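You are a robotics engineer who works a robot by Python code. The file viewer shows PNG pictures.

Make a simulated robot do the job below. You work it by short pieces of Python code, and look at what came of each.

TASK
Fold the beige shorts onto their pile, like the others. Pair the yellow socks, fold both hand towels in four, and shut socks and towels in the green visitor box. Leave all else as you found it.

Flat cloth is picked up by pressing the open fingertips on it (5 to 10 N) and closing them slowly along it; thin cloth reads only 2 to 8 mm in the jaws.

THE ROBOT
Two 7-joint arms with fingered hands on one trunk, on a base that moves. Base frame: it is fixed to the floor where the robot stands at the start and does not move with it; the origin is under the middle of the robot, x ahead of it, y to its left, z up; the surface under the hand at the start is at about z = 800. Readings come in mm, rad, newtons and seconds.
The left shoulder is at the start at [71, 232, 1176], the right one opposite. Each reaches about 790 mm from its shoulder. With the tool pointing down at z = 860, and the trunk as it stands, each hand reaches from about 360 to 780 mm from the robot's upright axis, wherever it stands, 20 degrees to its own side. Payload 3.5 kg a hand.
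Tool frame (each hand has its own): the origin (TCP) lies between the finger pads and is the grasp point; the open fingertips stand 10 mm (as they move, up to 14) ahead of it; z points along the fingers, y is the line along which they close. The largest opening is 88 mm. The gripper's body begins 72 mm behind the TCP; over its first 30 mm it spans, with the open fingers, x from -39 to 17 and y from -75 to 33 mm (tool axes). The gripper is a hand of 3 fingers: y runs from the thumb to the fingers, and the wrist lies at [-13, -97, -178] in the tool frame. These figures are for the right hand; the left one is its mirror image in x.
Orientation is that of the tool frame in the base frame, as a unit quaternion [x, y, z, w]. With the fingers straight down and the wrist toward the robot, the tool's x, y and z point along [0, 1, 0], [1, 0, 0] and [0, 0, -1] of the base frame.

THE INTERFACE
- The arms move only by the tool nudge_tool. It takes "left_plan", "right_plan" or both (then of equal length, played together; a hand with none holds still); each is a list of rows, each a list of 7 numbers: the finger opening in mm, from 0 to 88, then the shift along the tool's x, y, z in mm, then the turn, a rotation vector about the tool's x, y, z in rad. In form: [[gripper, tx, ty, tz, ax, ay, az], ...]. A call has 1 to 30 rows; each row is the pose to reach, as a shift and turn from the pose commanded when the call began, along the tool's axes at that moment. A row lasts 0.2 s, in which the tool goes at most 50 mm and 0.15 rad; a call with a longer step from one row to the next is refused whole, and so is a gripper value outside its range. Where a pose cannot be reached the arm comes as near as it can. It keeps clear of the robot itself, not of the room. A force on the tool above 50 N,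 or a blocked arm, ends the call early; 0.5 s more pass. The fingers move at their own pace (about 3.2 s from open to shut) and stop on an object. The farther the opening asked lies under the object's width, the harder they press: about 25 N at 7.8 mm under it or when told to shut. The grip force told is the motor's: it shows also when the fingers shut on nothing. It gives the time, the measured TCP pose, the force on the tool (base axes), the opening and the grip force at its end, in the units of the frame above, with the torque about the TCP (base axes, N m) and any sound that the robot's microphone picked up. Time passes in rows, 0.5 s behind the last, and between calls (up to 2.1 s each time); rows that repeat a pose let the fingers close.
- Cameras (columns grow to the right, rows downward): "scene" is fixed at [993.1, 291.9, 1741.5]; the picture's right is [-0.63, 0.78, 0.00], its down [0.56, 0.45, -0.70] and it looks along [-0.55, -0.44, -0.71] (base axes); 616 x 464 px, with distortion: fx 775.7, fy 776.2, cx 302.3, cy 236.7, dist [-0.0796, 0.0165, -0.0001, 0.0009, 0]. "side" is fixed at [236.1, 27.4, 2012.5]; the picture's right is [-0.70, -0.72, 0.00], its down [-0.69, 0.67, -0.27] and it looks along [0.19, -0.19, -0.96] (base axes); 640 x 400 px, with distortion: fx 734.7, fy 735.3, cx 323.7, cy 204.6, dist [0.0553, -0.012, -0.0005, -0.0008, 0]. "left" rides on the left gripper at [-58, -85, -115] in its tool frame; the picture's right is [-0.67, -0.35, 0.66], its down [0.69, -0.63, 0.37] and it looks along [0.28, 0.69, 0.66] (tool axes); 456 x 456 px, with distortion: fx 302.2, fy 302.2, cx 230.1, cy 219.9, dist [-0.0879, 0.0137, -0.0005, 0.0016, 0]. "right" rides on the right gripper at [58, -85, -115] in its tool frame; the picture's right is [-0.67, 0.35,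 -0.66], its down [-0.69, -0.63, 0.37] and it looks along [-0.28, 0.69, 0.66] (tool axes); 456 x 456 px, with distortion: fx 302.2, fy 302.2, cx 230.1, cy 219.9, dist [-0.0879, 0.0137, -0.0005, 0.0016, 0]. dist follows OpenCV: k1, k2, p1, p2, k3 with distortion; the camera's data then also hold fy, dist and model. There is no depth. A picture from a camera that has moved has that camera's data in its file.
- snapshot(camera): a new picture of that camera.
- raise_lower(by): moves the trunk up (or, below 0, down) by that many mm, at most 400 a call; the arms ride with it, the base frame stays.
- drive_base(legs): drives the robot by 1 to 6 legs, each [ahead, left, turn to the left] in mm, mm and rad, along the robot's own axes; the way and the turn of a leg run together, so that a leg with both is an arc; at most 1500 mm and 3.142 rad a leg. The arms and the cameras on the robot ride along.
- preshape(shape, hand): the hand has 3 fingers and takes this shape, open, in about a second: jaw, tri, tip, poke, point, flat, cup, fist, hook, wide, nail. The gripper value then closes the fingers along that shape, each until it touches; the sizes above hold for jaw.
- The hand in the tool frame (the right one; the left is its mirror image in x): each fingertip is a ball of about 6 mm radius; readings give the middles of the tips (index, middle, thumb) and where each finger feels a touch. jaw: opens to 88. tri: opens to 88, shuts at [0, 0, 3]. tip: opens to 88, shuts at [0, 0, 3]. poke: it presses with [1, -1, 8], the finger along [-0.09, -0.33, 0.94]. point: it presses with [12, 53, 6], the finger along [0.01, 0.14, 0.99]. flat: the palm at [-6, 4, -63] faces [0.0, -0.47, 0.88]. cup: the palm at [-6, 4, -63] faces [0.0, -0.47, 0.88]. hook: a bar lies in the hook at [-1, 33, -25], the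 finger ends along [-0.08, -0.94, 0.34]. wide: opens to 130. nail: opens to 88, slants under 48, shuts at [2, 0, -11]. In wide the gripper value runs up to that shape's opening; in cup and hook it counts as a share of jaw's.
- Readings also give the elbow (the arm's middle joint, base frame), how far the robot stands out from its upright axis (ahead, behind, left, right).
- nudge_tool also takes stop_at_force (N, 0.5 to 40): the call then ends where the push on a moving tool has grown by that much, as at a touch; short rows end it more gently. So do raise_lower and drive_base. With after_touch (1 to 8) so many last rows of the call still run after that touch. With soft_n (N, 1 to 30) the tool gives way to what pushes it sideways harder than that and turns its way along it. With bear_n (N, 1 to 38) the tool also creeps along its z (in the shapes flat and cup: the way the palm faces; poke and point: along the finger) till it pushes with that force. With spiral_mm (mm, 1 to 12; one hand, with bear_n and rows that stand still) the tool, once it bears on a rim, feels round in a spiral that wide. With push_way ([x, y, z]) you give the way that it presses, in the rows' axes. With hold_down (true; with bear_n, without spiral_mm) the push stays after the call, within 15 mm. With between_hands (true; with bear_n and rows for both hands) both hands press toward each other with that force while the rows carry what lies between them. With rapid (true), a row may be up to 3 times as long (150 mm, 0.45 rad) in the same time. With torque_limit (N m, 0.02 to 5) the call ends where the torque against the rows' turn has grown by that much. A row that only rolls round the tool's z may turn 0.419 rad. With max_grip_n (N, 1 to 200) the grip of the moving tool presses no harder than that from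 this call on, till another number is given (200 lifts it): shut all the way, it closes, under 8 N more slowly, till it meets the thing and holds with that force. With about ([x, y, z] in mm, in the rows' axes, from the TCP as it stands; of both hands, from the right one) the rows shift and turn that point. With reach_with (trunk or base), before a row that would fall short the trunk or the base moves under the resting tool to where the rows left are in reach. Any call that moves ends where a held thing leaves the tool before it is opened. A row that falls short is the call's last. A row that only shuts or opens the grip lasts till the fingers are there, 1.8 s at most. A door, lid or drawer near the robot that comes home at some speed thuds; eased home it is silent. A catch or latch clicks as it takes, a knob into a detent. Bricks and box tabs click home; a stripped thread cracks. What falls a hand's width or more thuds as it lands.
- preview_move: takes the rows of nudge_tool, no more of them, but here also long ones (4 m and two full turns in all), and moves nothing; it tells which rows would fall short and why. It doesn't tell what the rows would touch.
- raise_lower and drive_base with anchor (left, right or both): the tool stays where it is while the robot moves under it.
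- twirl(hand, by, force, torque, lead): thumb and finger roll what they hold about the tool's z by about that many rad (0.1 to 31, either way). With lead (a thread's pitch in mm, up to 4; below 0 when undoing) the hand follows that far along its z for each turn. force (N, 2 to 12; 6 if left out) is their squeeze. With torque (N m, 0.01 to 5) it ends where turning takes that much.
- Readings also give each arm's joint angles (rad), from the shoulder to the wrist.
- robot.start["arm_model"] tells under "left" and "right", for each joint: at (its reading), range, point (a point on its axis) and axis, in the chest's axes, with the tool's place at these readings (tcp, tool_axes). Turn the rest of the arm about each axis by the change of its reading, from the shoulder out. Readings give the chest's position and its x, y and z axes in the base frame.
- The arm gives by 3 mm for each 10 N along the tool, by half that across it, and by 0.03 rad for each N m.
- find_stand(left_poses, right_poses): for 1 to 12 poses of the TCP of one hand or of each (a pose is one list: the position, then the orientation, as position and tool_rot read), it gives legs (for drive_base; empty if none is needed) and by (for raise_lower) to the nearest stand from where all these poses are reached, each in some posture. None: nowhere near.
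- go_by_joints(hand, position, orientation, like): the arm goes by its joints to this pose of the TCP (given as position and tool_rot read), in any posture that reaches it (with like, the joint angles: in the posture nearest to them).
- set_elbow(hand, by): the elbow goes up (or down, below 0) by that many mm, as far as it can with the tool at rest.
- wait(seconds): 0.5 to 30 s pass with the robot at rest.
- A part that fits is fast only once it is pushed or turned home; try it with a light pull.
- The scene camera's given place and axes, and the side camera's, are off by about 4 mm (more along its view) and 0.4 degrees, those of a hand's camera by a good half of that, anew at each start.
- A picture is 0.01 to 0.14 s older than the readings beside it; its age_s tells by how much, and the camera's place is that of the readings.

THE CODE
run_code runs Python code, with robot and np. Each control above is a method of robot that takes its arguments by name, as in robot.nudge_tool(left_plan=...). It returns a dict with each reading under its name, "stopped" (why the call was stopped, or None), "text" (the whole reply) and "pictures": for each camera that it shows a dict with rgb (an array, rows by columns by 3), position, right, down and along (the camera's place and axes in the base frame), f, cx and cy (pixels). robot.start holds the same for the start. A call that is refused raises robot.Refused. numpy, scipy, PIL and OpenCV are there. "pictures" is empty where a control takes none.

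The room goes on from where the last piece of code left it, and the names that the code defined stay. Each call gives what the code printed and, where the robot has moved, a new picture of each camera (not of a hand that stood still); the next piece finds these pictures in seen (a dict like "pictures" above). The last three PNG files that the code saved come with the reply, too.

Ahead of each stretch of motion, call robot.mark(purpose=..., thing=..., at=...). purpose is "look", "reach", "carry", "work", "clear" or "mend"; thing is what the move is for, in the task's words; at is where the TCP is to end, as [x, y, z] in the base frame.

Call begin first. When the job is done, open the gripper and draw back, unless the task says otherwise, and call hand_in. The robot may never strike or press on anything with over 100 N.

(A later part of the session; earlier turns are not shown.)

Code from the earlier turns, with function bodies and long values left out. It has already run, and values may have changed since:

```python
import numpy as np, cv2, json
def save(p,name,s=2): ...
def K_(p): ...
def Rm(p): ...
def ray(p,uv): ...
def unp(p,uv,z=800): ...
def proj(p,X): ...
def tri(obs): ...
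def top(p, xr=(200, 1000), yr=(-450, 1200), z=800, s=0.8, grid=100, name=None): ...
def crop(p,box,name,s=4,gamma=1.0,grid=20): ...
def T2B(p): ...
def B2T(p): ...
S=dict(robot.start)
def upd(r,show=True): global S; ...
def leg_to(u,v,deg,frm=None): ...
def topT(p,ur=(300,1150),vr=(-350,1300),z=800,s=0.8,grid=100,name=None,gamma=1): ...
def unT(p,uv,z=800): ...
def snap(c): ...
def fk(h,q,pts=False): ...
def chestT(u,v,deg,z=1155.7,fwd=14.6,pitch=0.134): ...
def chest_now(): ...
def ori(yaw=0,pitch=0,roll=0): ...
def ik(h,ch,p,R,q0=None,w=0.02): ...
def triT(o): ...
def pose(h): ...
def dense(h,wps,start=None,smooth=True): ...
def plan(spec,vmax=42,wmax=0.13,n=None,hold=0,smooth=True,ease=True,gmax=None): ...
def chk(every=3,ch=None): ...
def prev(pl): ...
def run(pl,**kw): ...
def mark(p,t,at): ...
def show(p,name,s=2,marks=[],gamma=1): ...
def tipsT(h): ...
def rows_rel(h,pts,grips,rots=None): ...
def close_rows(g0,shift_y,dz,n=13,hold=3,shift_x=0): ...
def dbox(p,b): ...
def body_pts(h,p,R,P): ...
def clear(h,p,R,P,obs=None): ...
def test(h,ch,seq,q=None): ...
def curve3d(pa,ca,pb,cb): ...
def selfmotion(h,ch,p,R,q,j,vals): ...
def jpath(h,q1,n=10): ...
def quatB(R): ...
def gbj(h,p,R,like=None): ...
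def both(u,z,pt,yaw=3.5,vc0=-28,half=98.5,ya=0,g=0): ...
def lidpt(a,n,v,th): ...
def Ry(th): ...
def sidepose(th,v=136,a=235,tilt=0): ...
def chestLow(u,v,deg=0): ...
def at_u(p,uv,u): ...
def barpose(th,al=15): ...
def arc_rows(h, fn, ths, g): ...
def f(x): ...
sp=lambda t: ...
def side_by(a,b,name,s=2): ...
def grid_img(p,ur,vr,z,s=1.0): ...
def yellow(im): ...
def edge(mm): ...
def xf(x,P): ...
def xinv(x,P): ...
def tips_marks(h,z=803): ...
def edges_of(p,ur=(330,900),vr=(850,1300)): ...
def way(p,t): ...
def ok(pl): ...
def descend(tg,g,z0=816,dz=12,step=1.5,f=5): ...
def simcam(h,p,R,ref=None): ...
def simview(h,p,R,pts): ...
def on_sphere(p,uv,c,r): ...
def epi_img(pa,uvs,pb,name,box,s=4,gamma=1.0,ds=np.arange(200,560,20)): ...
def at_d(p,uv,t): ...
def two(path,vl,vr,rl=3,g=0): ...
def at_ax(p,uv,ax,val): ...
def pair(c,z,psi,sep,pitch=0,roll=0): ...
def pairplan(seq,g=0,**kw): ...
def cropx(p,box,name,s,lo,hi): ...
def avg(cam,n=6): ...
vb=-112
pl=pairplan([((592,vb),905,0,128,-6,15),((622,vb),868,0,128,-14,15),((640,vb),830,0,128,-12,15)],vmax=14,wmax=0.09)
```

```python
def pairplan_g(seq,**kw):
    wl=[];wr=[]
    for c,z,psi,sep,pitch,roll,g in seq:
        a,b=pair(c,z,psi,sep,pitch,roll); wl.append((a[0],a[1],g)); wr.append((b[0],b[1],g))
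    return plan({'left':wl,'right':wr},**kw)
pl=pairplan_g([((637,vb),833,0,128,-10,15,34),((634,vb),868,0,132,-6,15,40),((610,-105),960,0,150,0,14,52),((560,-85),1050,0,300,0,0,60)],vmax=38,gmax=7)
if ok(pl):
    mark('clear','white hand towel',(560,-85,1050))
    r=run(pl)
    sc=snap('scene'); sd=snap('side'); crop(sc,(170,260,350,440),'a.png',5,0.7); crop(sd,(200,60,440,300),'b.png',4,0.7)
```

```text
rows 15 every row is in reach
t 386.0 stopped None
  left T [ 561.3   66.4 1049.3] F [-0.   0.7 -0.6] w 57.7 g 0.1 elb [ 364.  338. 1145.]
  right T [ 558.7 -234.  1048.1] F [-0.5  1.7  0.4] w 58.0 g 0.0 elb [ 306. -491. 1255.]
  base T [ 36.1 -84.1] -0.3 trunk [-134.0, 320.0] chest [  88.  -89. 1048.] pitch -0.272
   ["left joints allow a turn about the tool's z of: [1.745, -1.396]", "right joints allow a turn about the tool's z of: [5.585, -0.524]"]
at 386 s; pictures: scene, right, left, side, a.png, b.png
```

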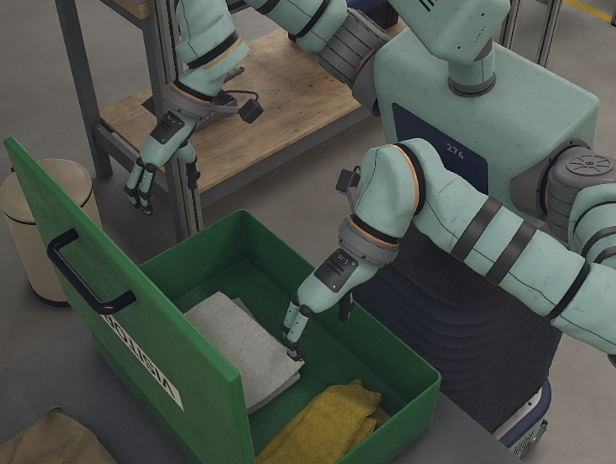

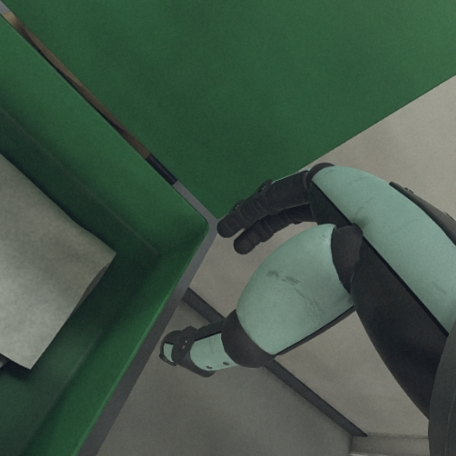

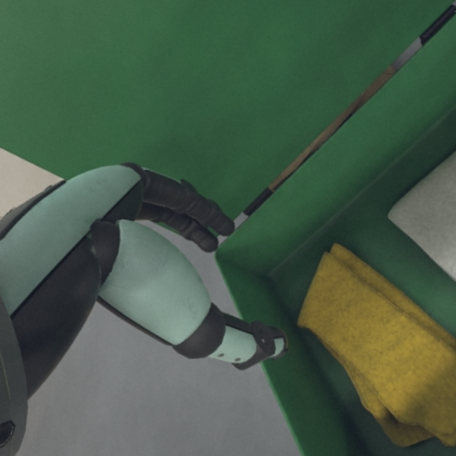

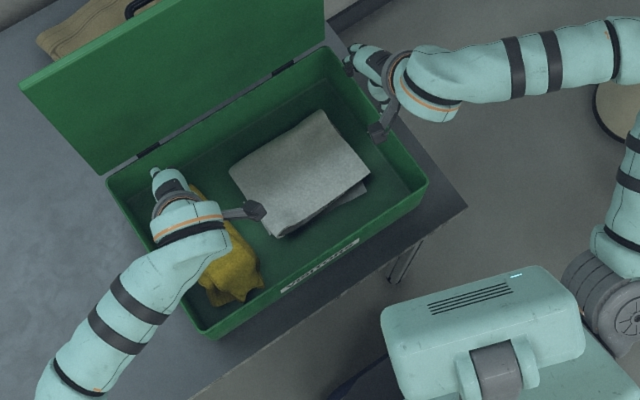

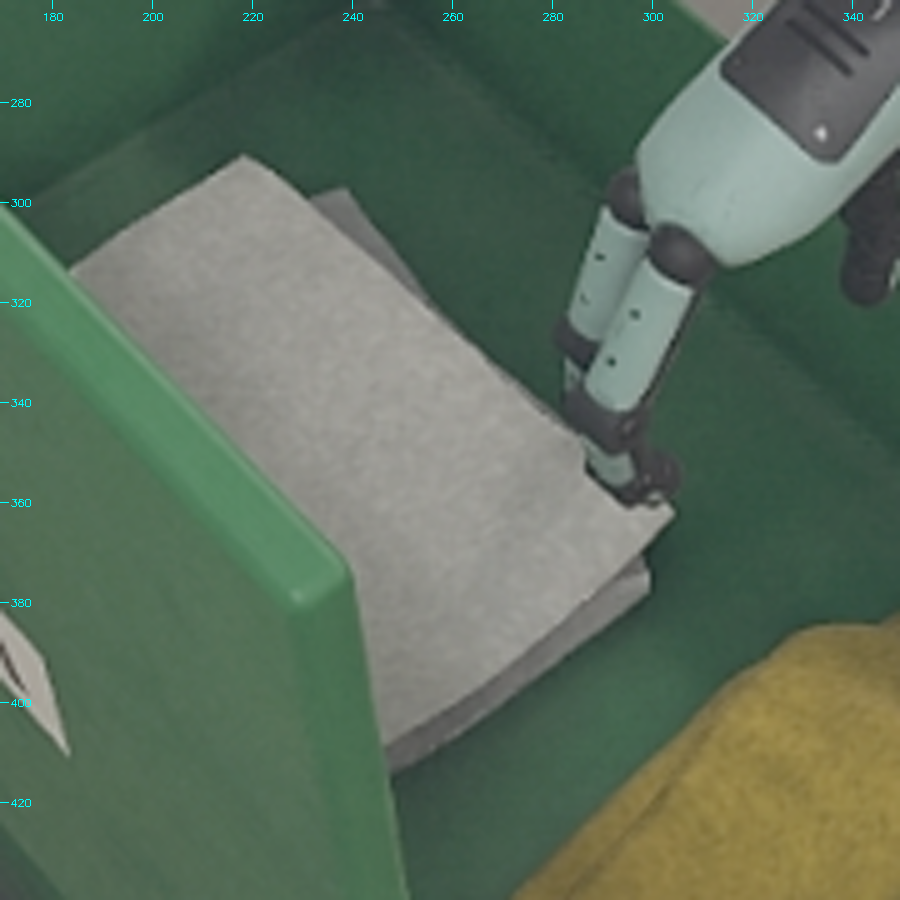

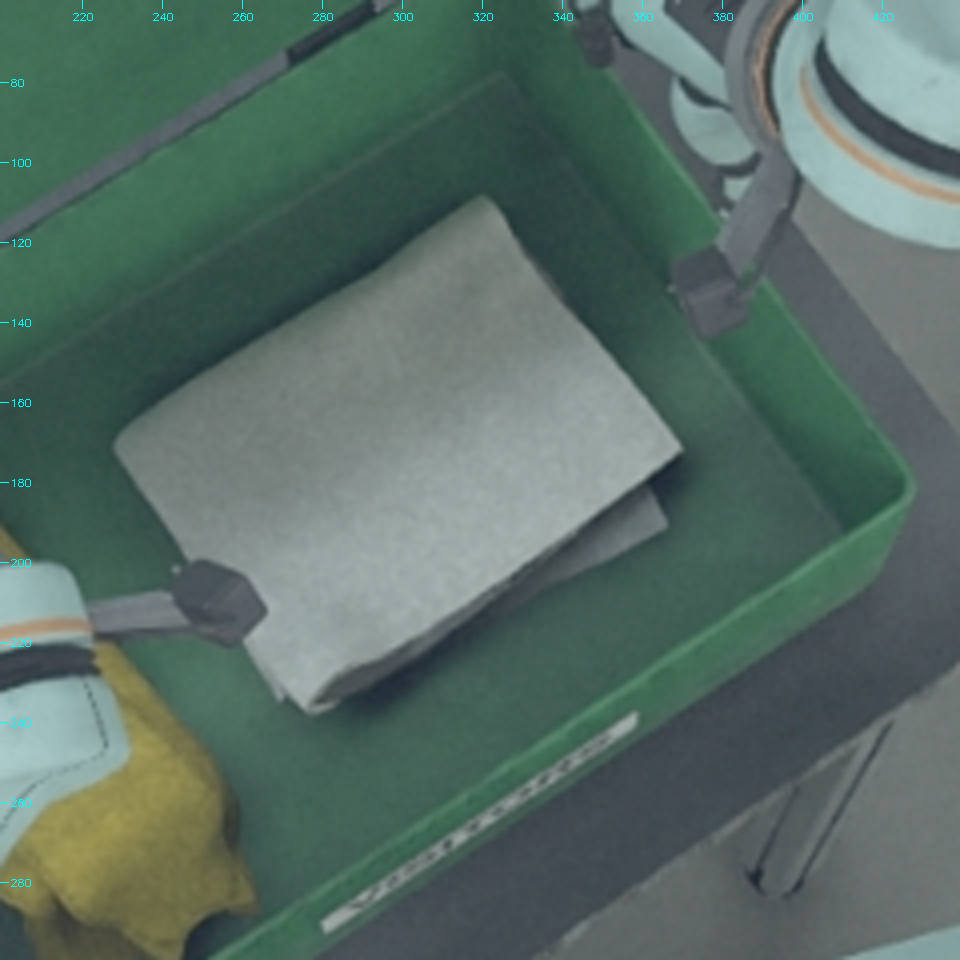

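```python
mark('reach','orange hand towel (near corner)',(915,1045,850))
r=upd(robot.drive_base(legs=[leg_to(132,1075,0)]))
L22=snap('left'); R22=snap('right'); crop(R22,(40,40,240,240),'a.png',5,0.8); crop(L22,(220,30,420,230),'b.png',5,0.8)
```

```text
t 392.1 stopped None
  left T [ 657.  1250.6 1049.2] F [ 0.5 -0.3  0. ] w 57.7 g 0.0 elb [ 458. 1521. 1145.]
  right T [ 657.8  950.2 1048.3] F [1.3 0.8 2.4] w 58.0 g 0.1 elb [ 408.  692. 1255.]
  base T [ 128.8 1093.1] 0.1 trunk [-133.0, 321.0] chest [ 186. 1091. 1048.] pitch -0.2716
at 392 s; pictures: scene, right, left, side, a.png, b.png
```

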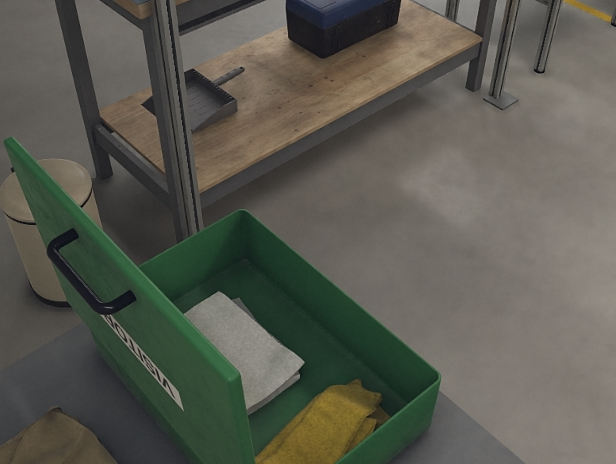

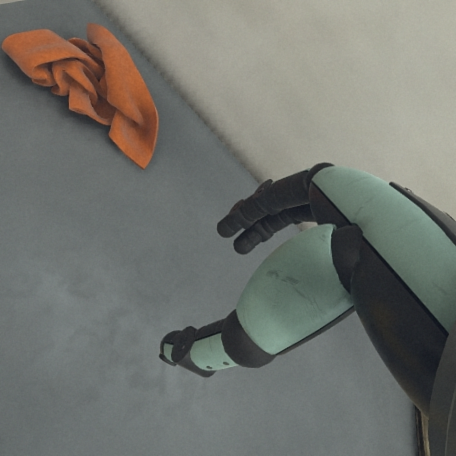

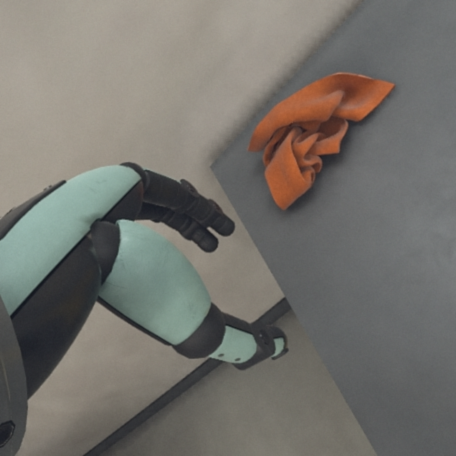

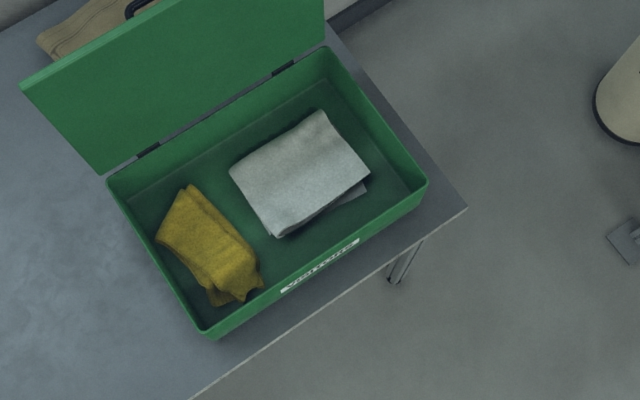

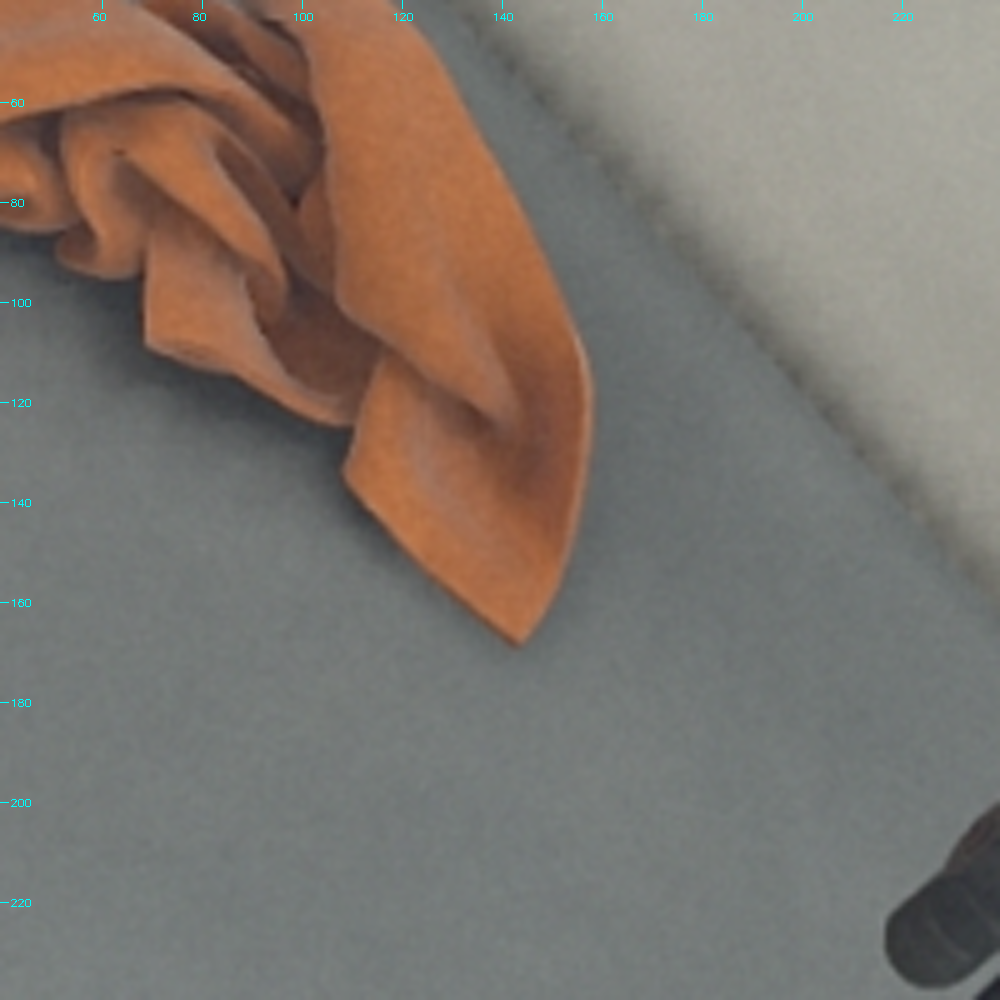

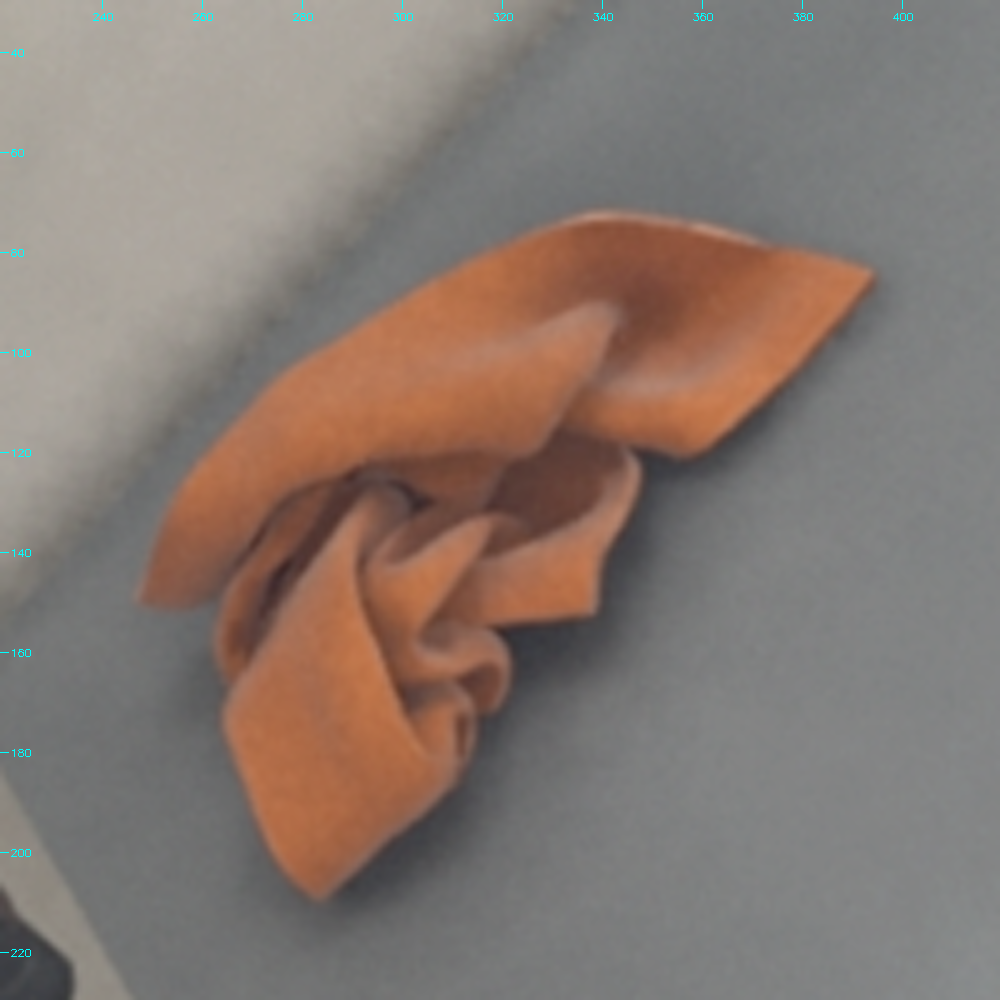

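```python
print('P1',triT([(L22,(394,84)),(R22,(143.5,168))]),'bend',triT([(L22,(357,120.5)),(R22,(108.5,134.5))]),'P2',triT([(L22,(247.5,149.5)),(R22,(87,28))]))
curve3d(L22,[(385,81),(372,78),(358,74.5),(343,72.5),(325,77),(300,90),(275,105),(258,123)],R22,[(143.5,168),(150,159),(155,143),(158,122),(156,108),(146,86),(133,62),(121,41),(106,27),(92,23)])
ch=chest_now()
for p,o in [((918,1045,814),ori(-20,0)),((918,1045,814),ori(0,0)),((918,1045,814),ori(0,10)),((918,1045,814),ori(-20,10)),((918,1045,814),ori(-35,10))]:
    test('right',ch,[(p,o)])
```

```text
P1 (array([ 892.9, 1022.4,  813.5]), [3.2, 3.2]) bend (array([ 892.4, 1091.5,  812.8]), [3.6, 3.6]) P2 (array([ 991.1, 1236.2,  843.5]), [5.2, 5.2])
(385, 81) [ 907. 1026.  820.] 0.2 [150. 158.]
(372, 78) [ 920. 1035.  830.] 0.3 [154. 146.]
(358, 74.5) [ 928. 1047.  848.] 0.3 [157. 132.]
(343, 72.5) [ 934. 1061.  864.] 0.2 [157. 117.]
(325, 77) [ 929. 1086.  886.] 0.1 [150.  95.]
(300, 90) [ 829. 1142.  975.] 0.0 [97. 24.]
(275, 105) [ 936. 1159.  908.] 1.2 [121.  41.]
(258, 123) [1017. 1193.  851.] 1.6 [121.  41.]
right (918, 1045, 814) err 15.0 0.06 [ 1.82  0.12 -1.63  0.2  -2.1   1.1  -2.44] el [ 529.  960. 1022.] wr [ 798. 1055.  988.] {'table': (49, 'hand2')}
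right (918, 1045, 814) err 8.3 0.03 [ 1.81  0.16 -1.63  0.2  -1.83  0.94 -2.85] el [ 534.  946. 1022.] wr [ 808. 1028.  990.] {'table': (49, 'hand2')}
right (918, 1045, 814) err 0.0 0.0 [ 1.85  0.32 -1.84  0.59 -2.    0.78 -2.34] el [ 545.  902. 1043.] wr [ 792. 1032.  972.] {'table': (50, 'hand5')}
right (918, 1045, 814) err 3.7 0.01 [ 1.81  0.08 -1.67  0.2  -2.26  1.05 -2.27] el [ 525.  969. 1013.] wr [ 789. 1073.  972.] {'table': (50, 'hand5')}
right (918, 1045, 814) err 16.7 0.07 [ 1.81  0.04 -1.69  0.2  -2.39  1.23 -2.07] el [ 521.  978. 1013.] wr [ 782. 1091.  971.] {'table': (50, 'hand5')}
at 392 s; pictures: none, as the robot has not moved
```

```python
Ro=ori(0,13)
pl=plan({'right':[((860,1030,940),ori(0,12),46),((915,1046,885),Ro,46),((919,1047,868),Ro,46)]})
if ok(pl):
    chk(4)
    r=run(pl); R23=snap('right'); L23=snap('left')
    t=np.array(tipsT('right')); show(R23,'a.png',2,[x-[0,0,42] for x in t]); crop(L23,(290,20,456,180),'b.png',5,0.8)
```

```text
rows 11 every row is in reach
right 0 [ 667.  954. 1046.] err 0.0 [ 2.56  1.22 -1.88  1.99 -1.96  1.36 -2.24] el [ 417.  698. 1253.] wr [ 568.  941. 1222.]
right 4 [ 789. 1005.  989.] err 0.0 [ 2.31  0.9  -1.87  1.59 -2.11  1.14 -2.13] el [ 493.  773. 1213.] wr [ 669.  992. 1153.]
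right 8 [ 905. 1043.  901.] err 0.0 [ 2.02  0.51 -1.83  0.91 -2.11  0.9  -2.22] el [ 544.  865. 1111.] wr [ 772. 1031. 1053.]
right 10 [ 919. 1047.  868.] err 0.0 [ 1.94  0.42 -1.82  0.75 -2.1   0.84 -2.26] el [ 547.  884. 1080.] wr [ 785. 1034. 1020.]
t 395.7 stopped None
  left T [ 657.3 1251.7 1048.8] F [ 0.5 -0.   0.2] w 57.7 g 0.0 elb [ 458. 1521. 1145.]
  right T [ 919.9 1047.7  868.7] F [-0.4 -0.7  1.2] w 46.1 g 0.0 elb [ 545.  880. 1085.]
  base T [ 128.8 1092.9] 0.1 trunk [-133.0, 321.0] chest [ 187. 1092. 1048.] pitch -0.2726
   ["right joints allow a turn about the tool's z of: [0.524, -0.349]"]
at 396 s; pictures: scene, right, side, a.png, b.png
```

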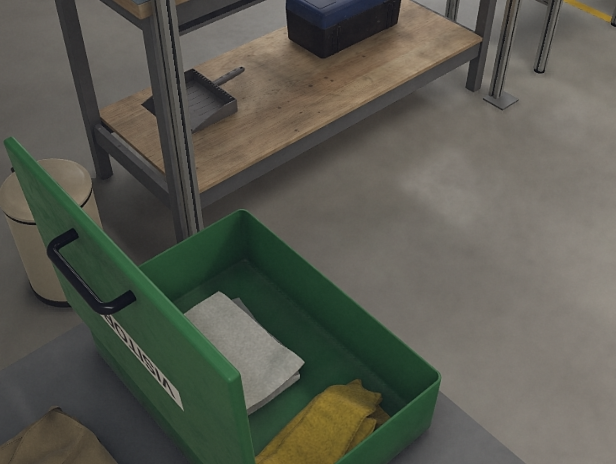

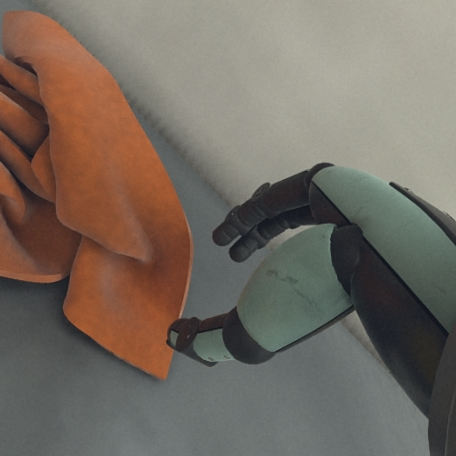

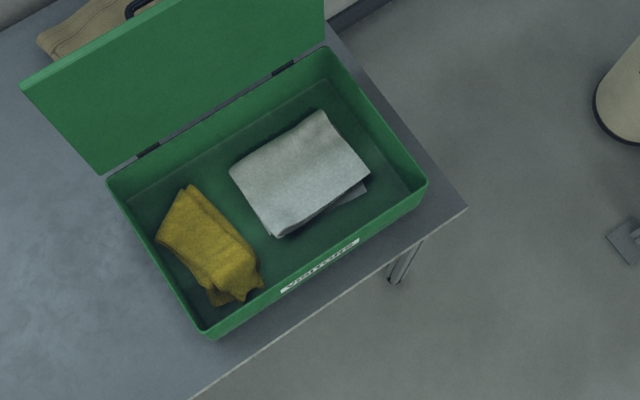

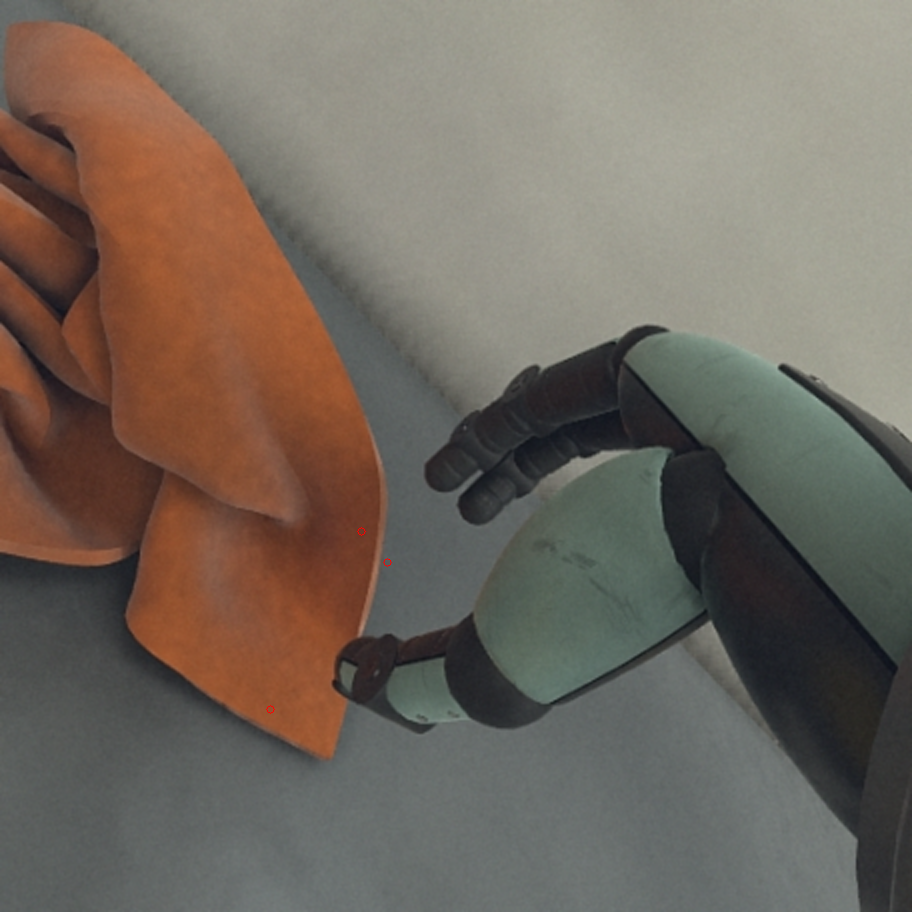

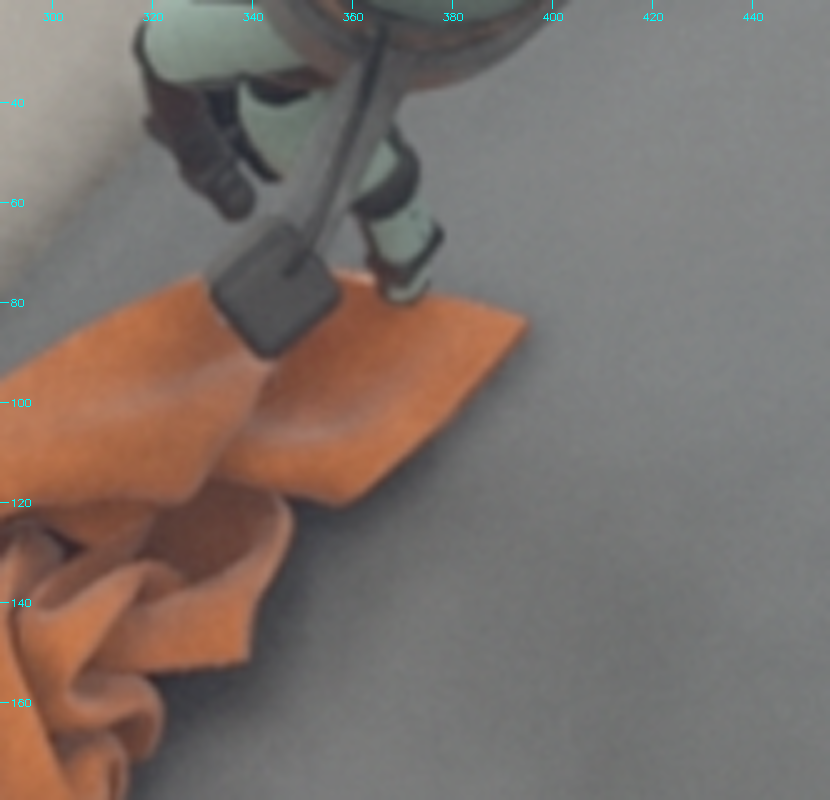

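```python
mark('work','orange hand towel (grip the corner)',(922,1047,821))
pl=plan({'right':[((922,1047,825),Ro,46)]},vmax=12)
rows=pl['right_plan']; last=rows[-1]; p0,Rs=pose('right')
for i,g in enumerate((40,34,28,22,16,10,5,0,0,0,0)):
    d=Rs.T@np.array([0,0,-4*min(1,(i+1)/7)]); rows.append([g]+(np.array(last[1:4])+d).tolist()+last[4:])
if ok(pl):
    r=run(pl); print(S['right_fingertips']); R24=snap('right'); show(R24,'a.png',2,gamma=0.8); L24=snap('left'); crop(L24,(290,20,456,180),'b.png',5,0.8)
```

```text
rows 17 every row is in reach
t 401.8 stopped None
  left T [ 657.3 1251.7 1048.8] F [0.6 0.1 0.2] w 57.7 g 0.0 elb [ 458. 1521. 1145.]
  right T [ 922.2 1046.9  821.2] F [ 1.1 -0.4  1.1] w 0.0 g 2.8 elb [ 546.  890. 1053.]
  base T [ 128.8 1092.9] 0.1 trunk [-133.0, 321.0] chest [ 187. 1092. 1048.] pitch -0.2726
   ['left_mean force: [0.5, -0.11, 0.14]', 'right_mean force: [1.01, -0.62, 1.07]', "right joints allow a turn about the tool's z of: [0.349, -0.349]"]
[[5.1, 2.7, 4.5], [-10.2, 3.4, 1.9], [-1.5, -2.7, 1.0]]
at 402 s; pictures: scene, right, side, a.png, b.png
```

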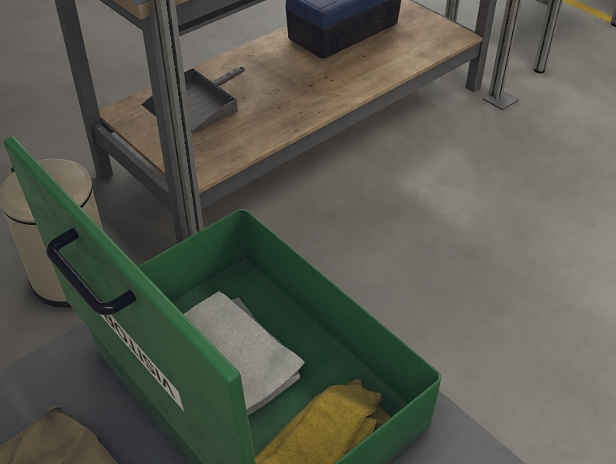

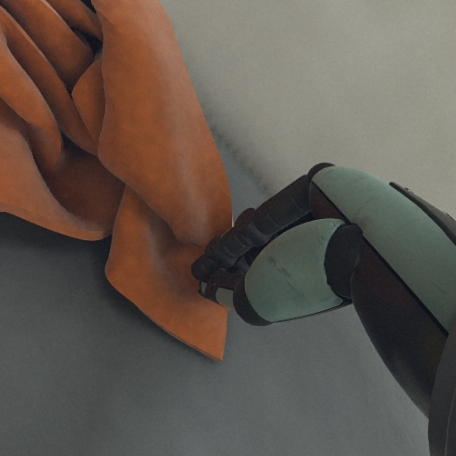

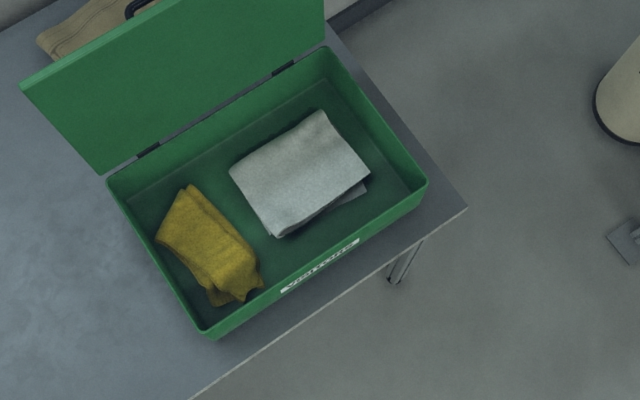

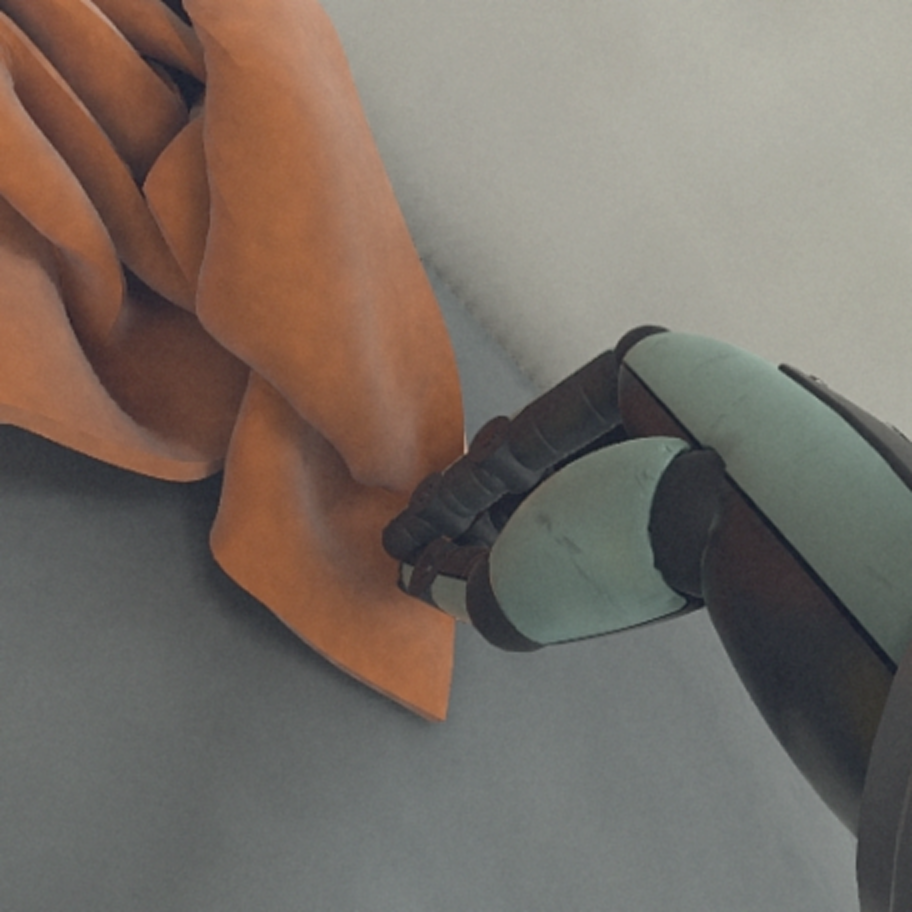

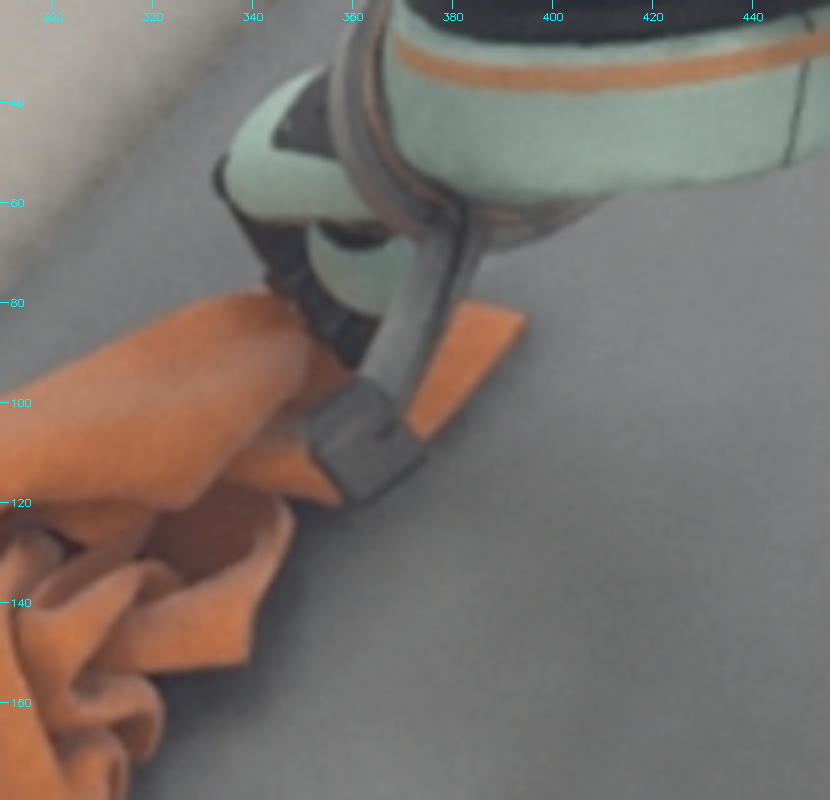

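```python
print('P1',triT([(R22,(143.5,168)),(R23,(165,380))]),triT([(R23,(165,380)),(R24,(222.5,361))]),unT(R24,(222.5,361),805).round(), 'bend',triT([(R22,(108.5,134.5)),(R23,(63.5,310))]))
curve3d(R23,[(172,355),(180,320),(188,290),(192,250),(186,215),(165,165)],R22,[(143.5,168),(150,159),(155,143),(158,122),(156,108),(146,86),(133,62)])
curve3d(R23,[(172,355),(180,320),(188,290),(192,250),(186,215),(165,165)],L22,[(394,84),(385,81),(372,78),(358,74.5),(343,72.5),(325,77),(300,90)])
for z in (805,812): print([unT(R24,uv,z).round()[:2].tolist() for uv in [(222.5,361),(227,312),(160,328),(107,277)]])
for u,pt in [(925,5),(925,7),(920,3),(930,7)]:
    pl=plan({'right':[((u,1050,835),ori(0,pt),46),((u,1050,811),ori(0,pt),46)]},vmax=12); print(u,pt,end=' '); ok(pl)
```

```text
P1 (array([ 892. , 1022.1,  810.8]), [0.7, 0.7]) (array([ 891.5, 1023.1,  813.2]), [0.2, 0.2]) [ 898. 1017.  805.] bend (array([ 890.1, 1090.7,  811. ]), [0.9, 0.9])
(172, 355) [ 906. 1025.  813.] 0.1 [148. 161.]
(180, 320) [ 923. 1033.  822.] 0.1 [153. 149.]
(188, 290) [ 931. 1044.  838.] 0.1 [156. 136.]
(192, 250) [ 944. 1059.  852.] 0.0 [158. 120.]
(186, 215) [ 947. 1077.  865.] 0.1 [155. 105.]
(165, 165) [ 945. 1104.  880.] 0.1 [145.  84.]
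(172, 355) [ 799. 1117.  981.] 0.1 [335.  75.]
(180, 320) [1044.  953.  670.] 0.0 [389.  82.]
(188, 290) [1027.  994.  738.] 0.0 [367.  77.]
(192, 250) [-270. 1500. 1868.] 0.3 [344.  73.]
(186, 215) [ 746. 1121. 1010.] 0.0 [357.  74.]
(165, 165) [1032. 1103.  825.] 0.0 [300.  90.]
[[898.0, 1017.0], [926.0, 1022.0], [891.0, 1056.0], [894.0, 1088.0]]
[[893.0, 1022.0], [919.0, 1027.0], [886.0, 1059.0], [889.0, 1089.0]]
925 5 rows 6 right hand would fall short: row 4, 5, 6 (row 4: the arm is stretched; short by 5.0 mm and 0.017 rad; the last pose is in reach with the trunk moved by -100.0 mm; with reach_with the robot looks for a place from which the rows are in reach)
925 7 rows 6 right hand would fall short: row 6 (row 6: the arm is stretched; short by 5.0 mm and 0.0 rad; the last pose is in reach with the trunk moved by -100.0 mm; with reach_with the robot looks for a place from which the rows are in reach)
920 3 rows 6 right hand would fall short: row 4, 5, 6 (row 4: the arm is stretched; short by 5.0 mm and 0.035 rad; the last pose is in reach with the trunk moved by -100.0 mm; with reach_with the robot looks for a place from which the rows are in reach)
930 7 rows 6 right hand would fall short: row 4, 5, 6 (row 4: the arm is stretched; short by 5.0 mm and 0.017 rad; the last pose is in reach with the trunk moved by -100.0 mm; with reach_with the robot looks for a place from which the rows are in reach)
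at 402 s; pictures: scene, side
```

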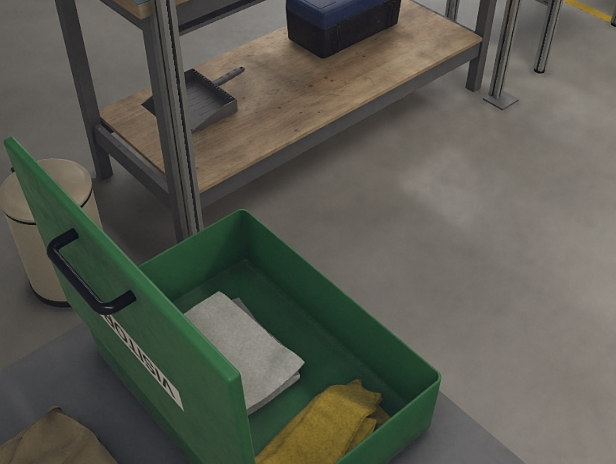

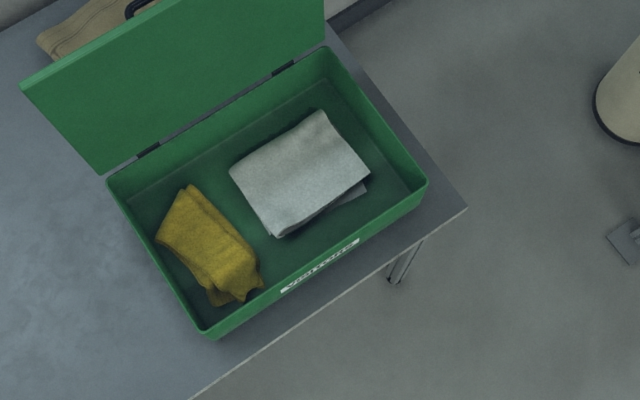

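```python
mark('mend','orange hand towel (grip the corner again)',(924,1050,812))
pl=plan({'right':[((916,1048,842),ori(0,8),24),((905,1050,845),ori(0,1),42)]},vmax=14,gmax=7)
if ok(pl):
    r=run(pl)
    r=upd(robot.drive_base(legs=[[20,0,0]]))
    R25=snap('right'); t=np.array(tipsT('right')); show(R25,'a.png',2,[[x[0],x[1],808] for x in t],0.8); print(t.round())
```

```text
rows 8 every row is in reach
t 403.9 stopped None
  left T [ 657.3 1251.8 1048.8] F [0.6 0.1 0.2] w 57.7 g 0.1 elb [ 458. 1521. 1145.]
  right T [ 905.8 1050.9  844.5] F [ 0.5  1.9 -0.3] w 40.4 g 0.2 elb [ 542.  916. 1058.]
  base T [ 128.8 1092.9] 0.1 trunk [-133.0, 321.0] chest [ 187. 1093. 1048.] pitch -0.2726
   ["right joints allow a turn about the tool's z of: [0.175, -0.175]"]
t 405.3 stopped None
  left T [ 677.6 1251.8 1048.5] F [ 0.1 -0.2 -0.8] w 57.7 g 0.0 elb [ 477. 1520. 1145.]
  right T [ 926.1 1050.8  844.2] F [-1.2  1.4  1.1] w 40.6 g 0.0 elb [ 562.  915. 1058.]
  base T [ 152.4 1091. ] 0.2 trunk [-133.0, 321.0] chest [ 207. 1093. 1048.] pitch -0.2735
[[ 953. 1056.  841.]
 [ 953. 1041.  842.]
 [ 899. 1050.  842.]]
at 405 s; pictures: scene, right, left, side, a.png
```

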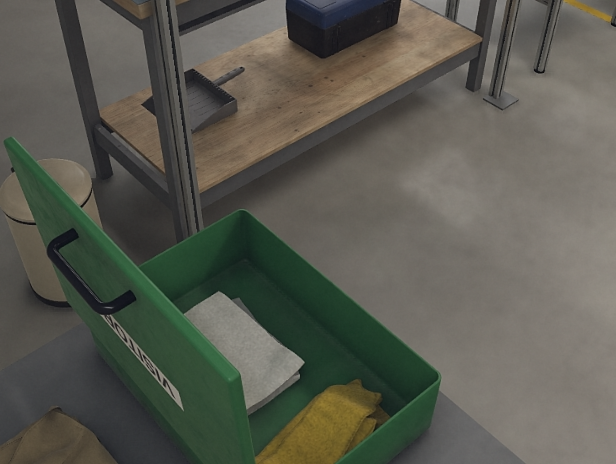

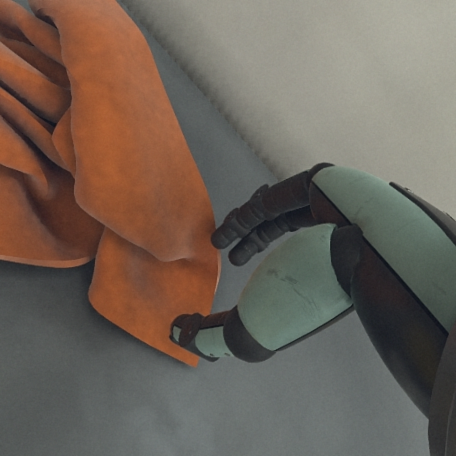

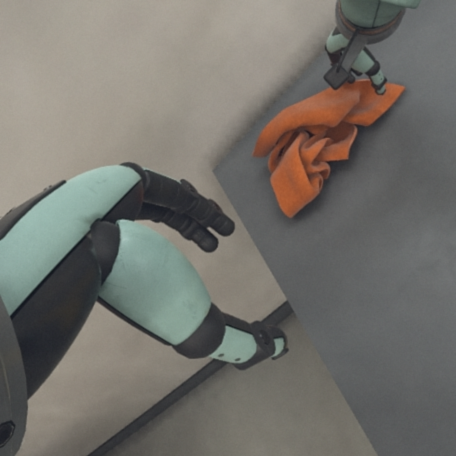

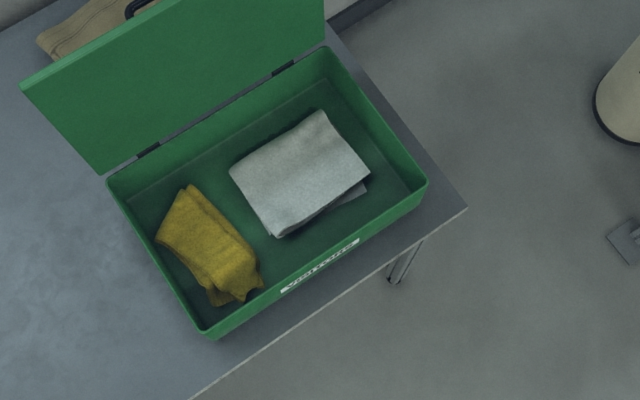

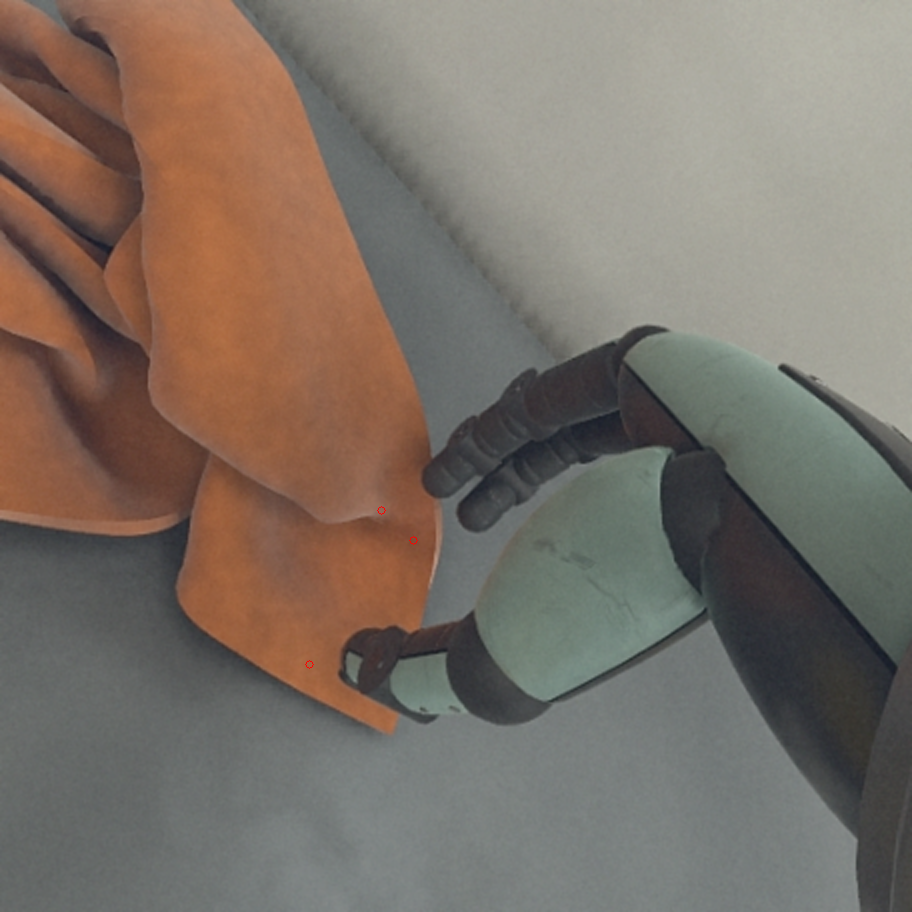

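```python
p,_=pose('right'); pts=[p+(np.array([922,1047,820])-p)*k for k in (0.25,0.5,0.75,1)]+[np.array([922,1047,820-1.5*i]) for i in range(1,10)]
pl={'right_plan':rows_rel('right',pts,[42]*len(pts))}
if ok(pl):
    r=run(pl,stop_at_force=5)
    if r['stopped'] and pose('right')[0][2]<818:
        r=run({'right_plan':close_rows(42,0,2.2,n=10)}); print(S['right_fingertips'])
    R24=snap('right'); show(R24,'a.png',2,gamma=0.8)
```

```text
rows 13 every row is in reach
t 408.3 stopped stopped in row 11 (right hand): the force on the tool changed by as much as was asked; the commanded pose now lies on the row's line, as far along as the tool got
  left T [ 676.7 1251.8 1048.9] F [ 0.   0.5 -0.7] w 57.7 g 0.1 elb [ 477. 1520. 1145.]
  right T [ 921.6 1047.   814.1] F [-1.3 -0.   2.9] w 41.5 g 0.1 elb [ 563.  908. 1045.]
  base T [ 152.3 1091. ] 0.2 trunk [-133.0, 321.0] chest [ 206. 1092. 1048.] pitch -0.2721
   ["right joints allow a turn about the tool's z of: [0.175, -0.175]", "stopped in row 11 (right hand): the force on the tool changed by as much as was asked; the commanded pose now lies on the row's line, as far along as the tool got"]
t 411.4 stopped None
  left T [ 676.6 1251.5 1049.1] F [ 0.   0.  -0.8] w 57.7 g 0.0 elb [ 477. 1520. 1145.]
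  right T [ 921.4 1045.8  813.2] F [-1.   0.9  5.7] w 8.1 g 24.5 elb [ 563.  908. 1044.]
  base T [ 152.3 1090.9] 0.2 trunk [-133.0, 321.0] chest [ 205. 1092. 1048.] pitch -0.2717
   ['left_mean force: [0.14, 0.07, -0.67]', 'right_mean force: [-0.17, 0.32, 4.69]', "right joints allow a turn about the tool's z of: [0.175, -0.175]"]
[[7.0, 7.8, 3.2], [-8.0, 9.2, 3.1], [1.1, -5.5, 1.4]]
at 411 s; pictures: scene, right, side, a.png
```

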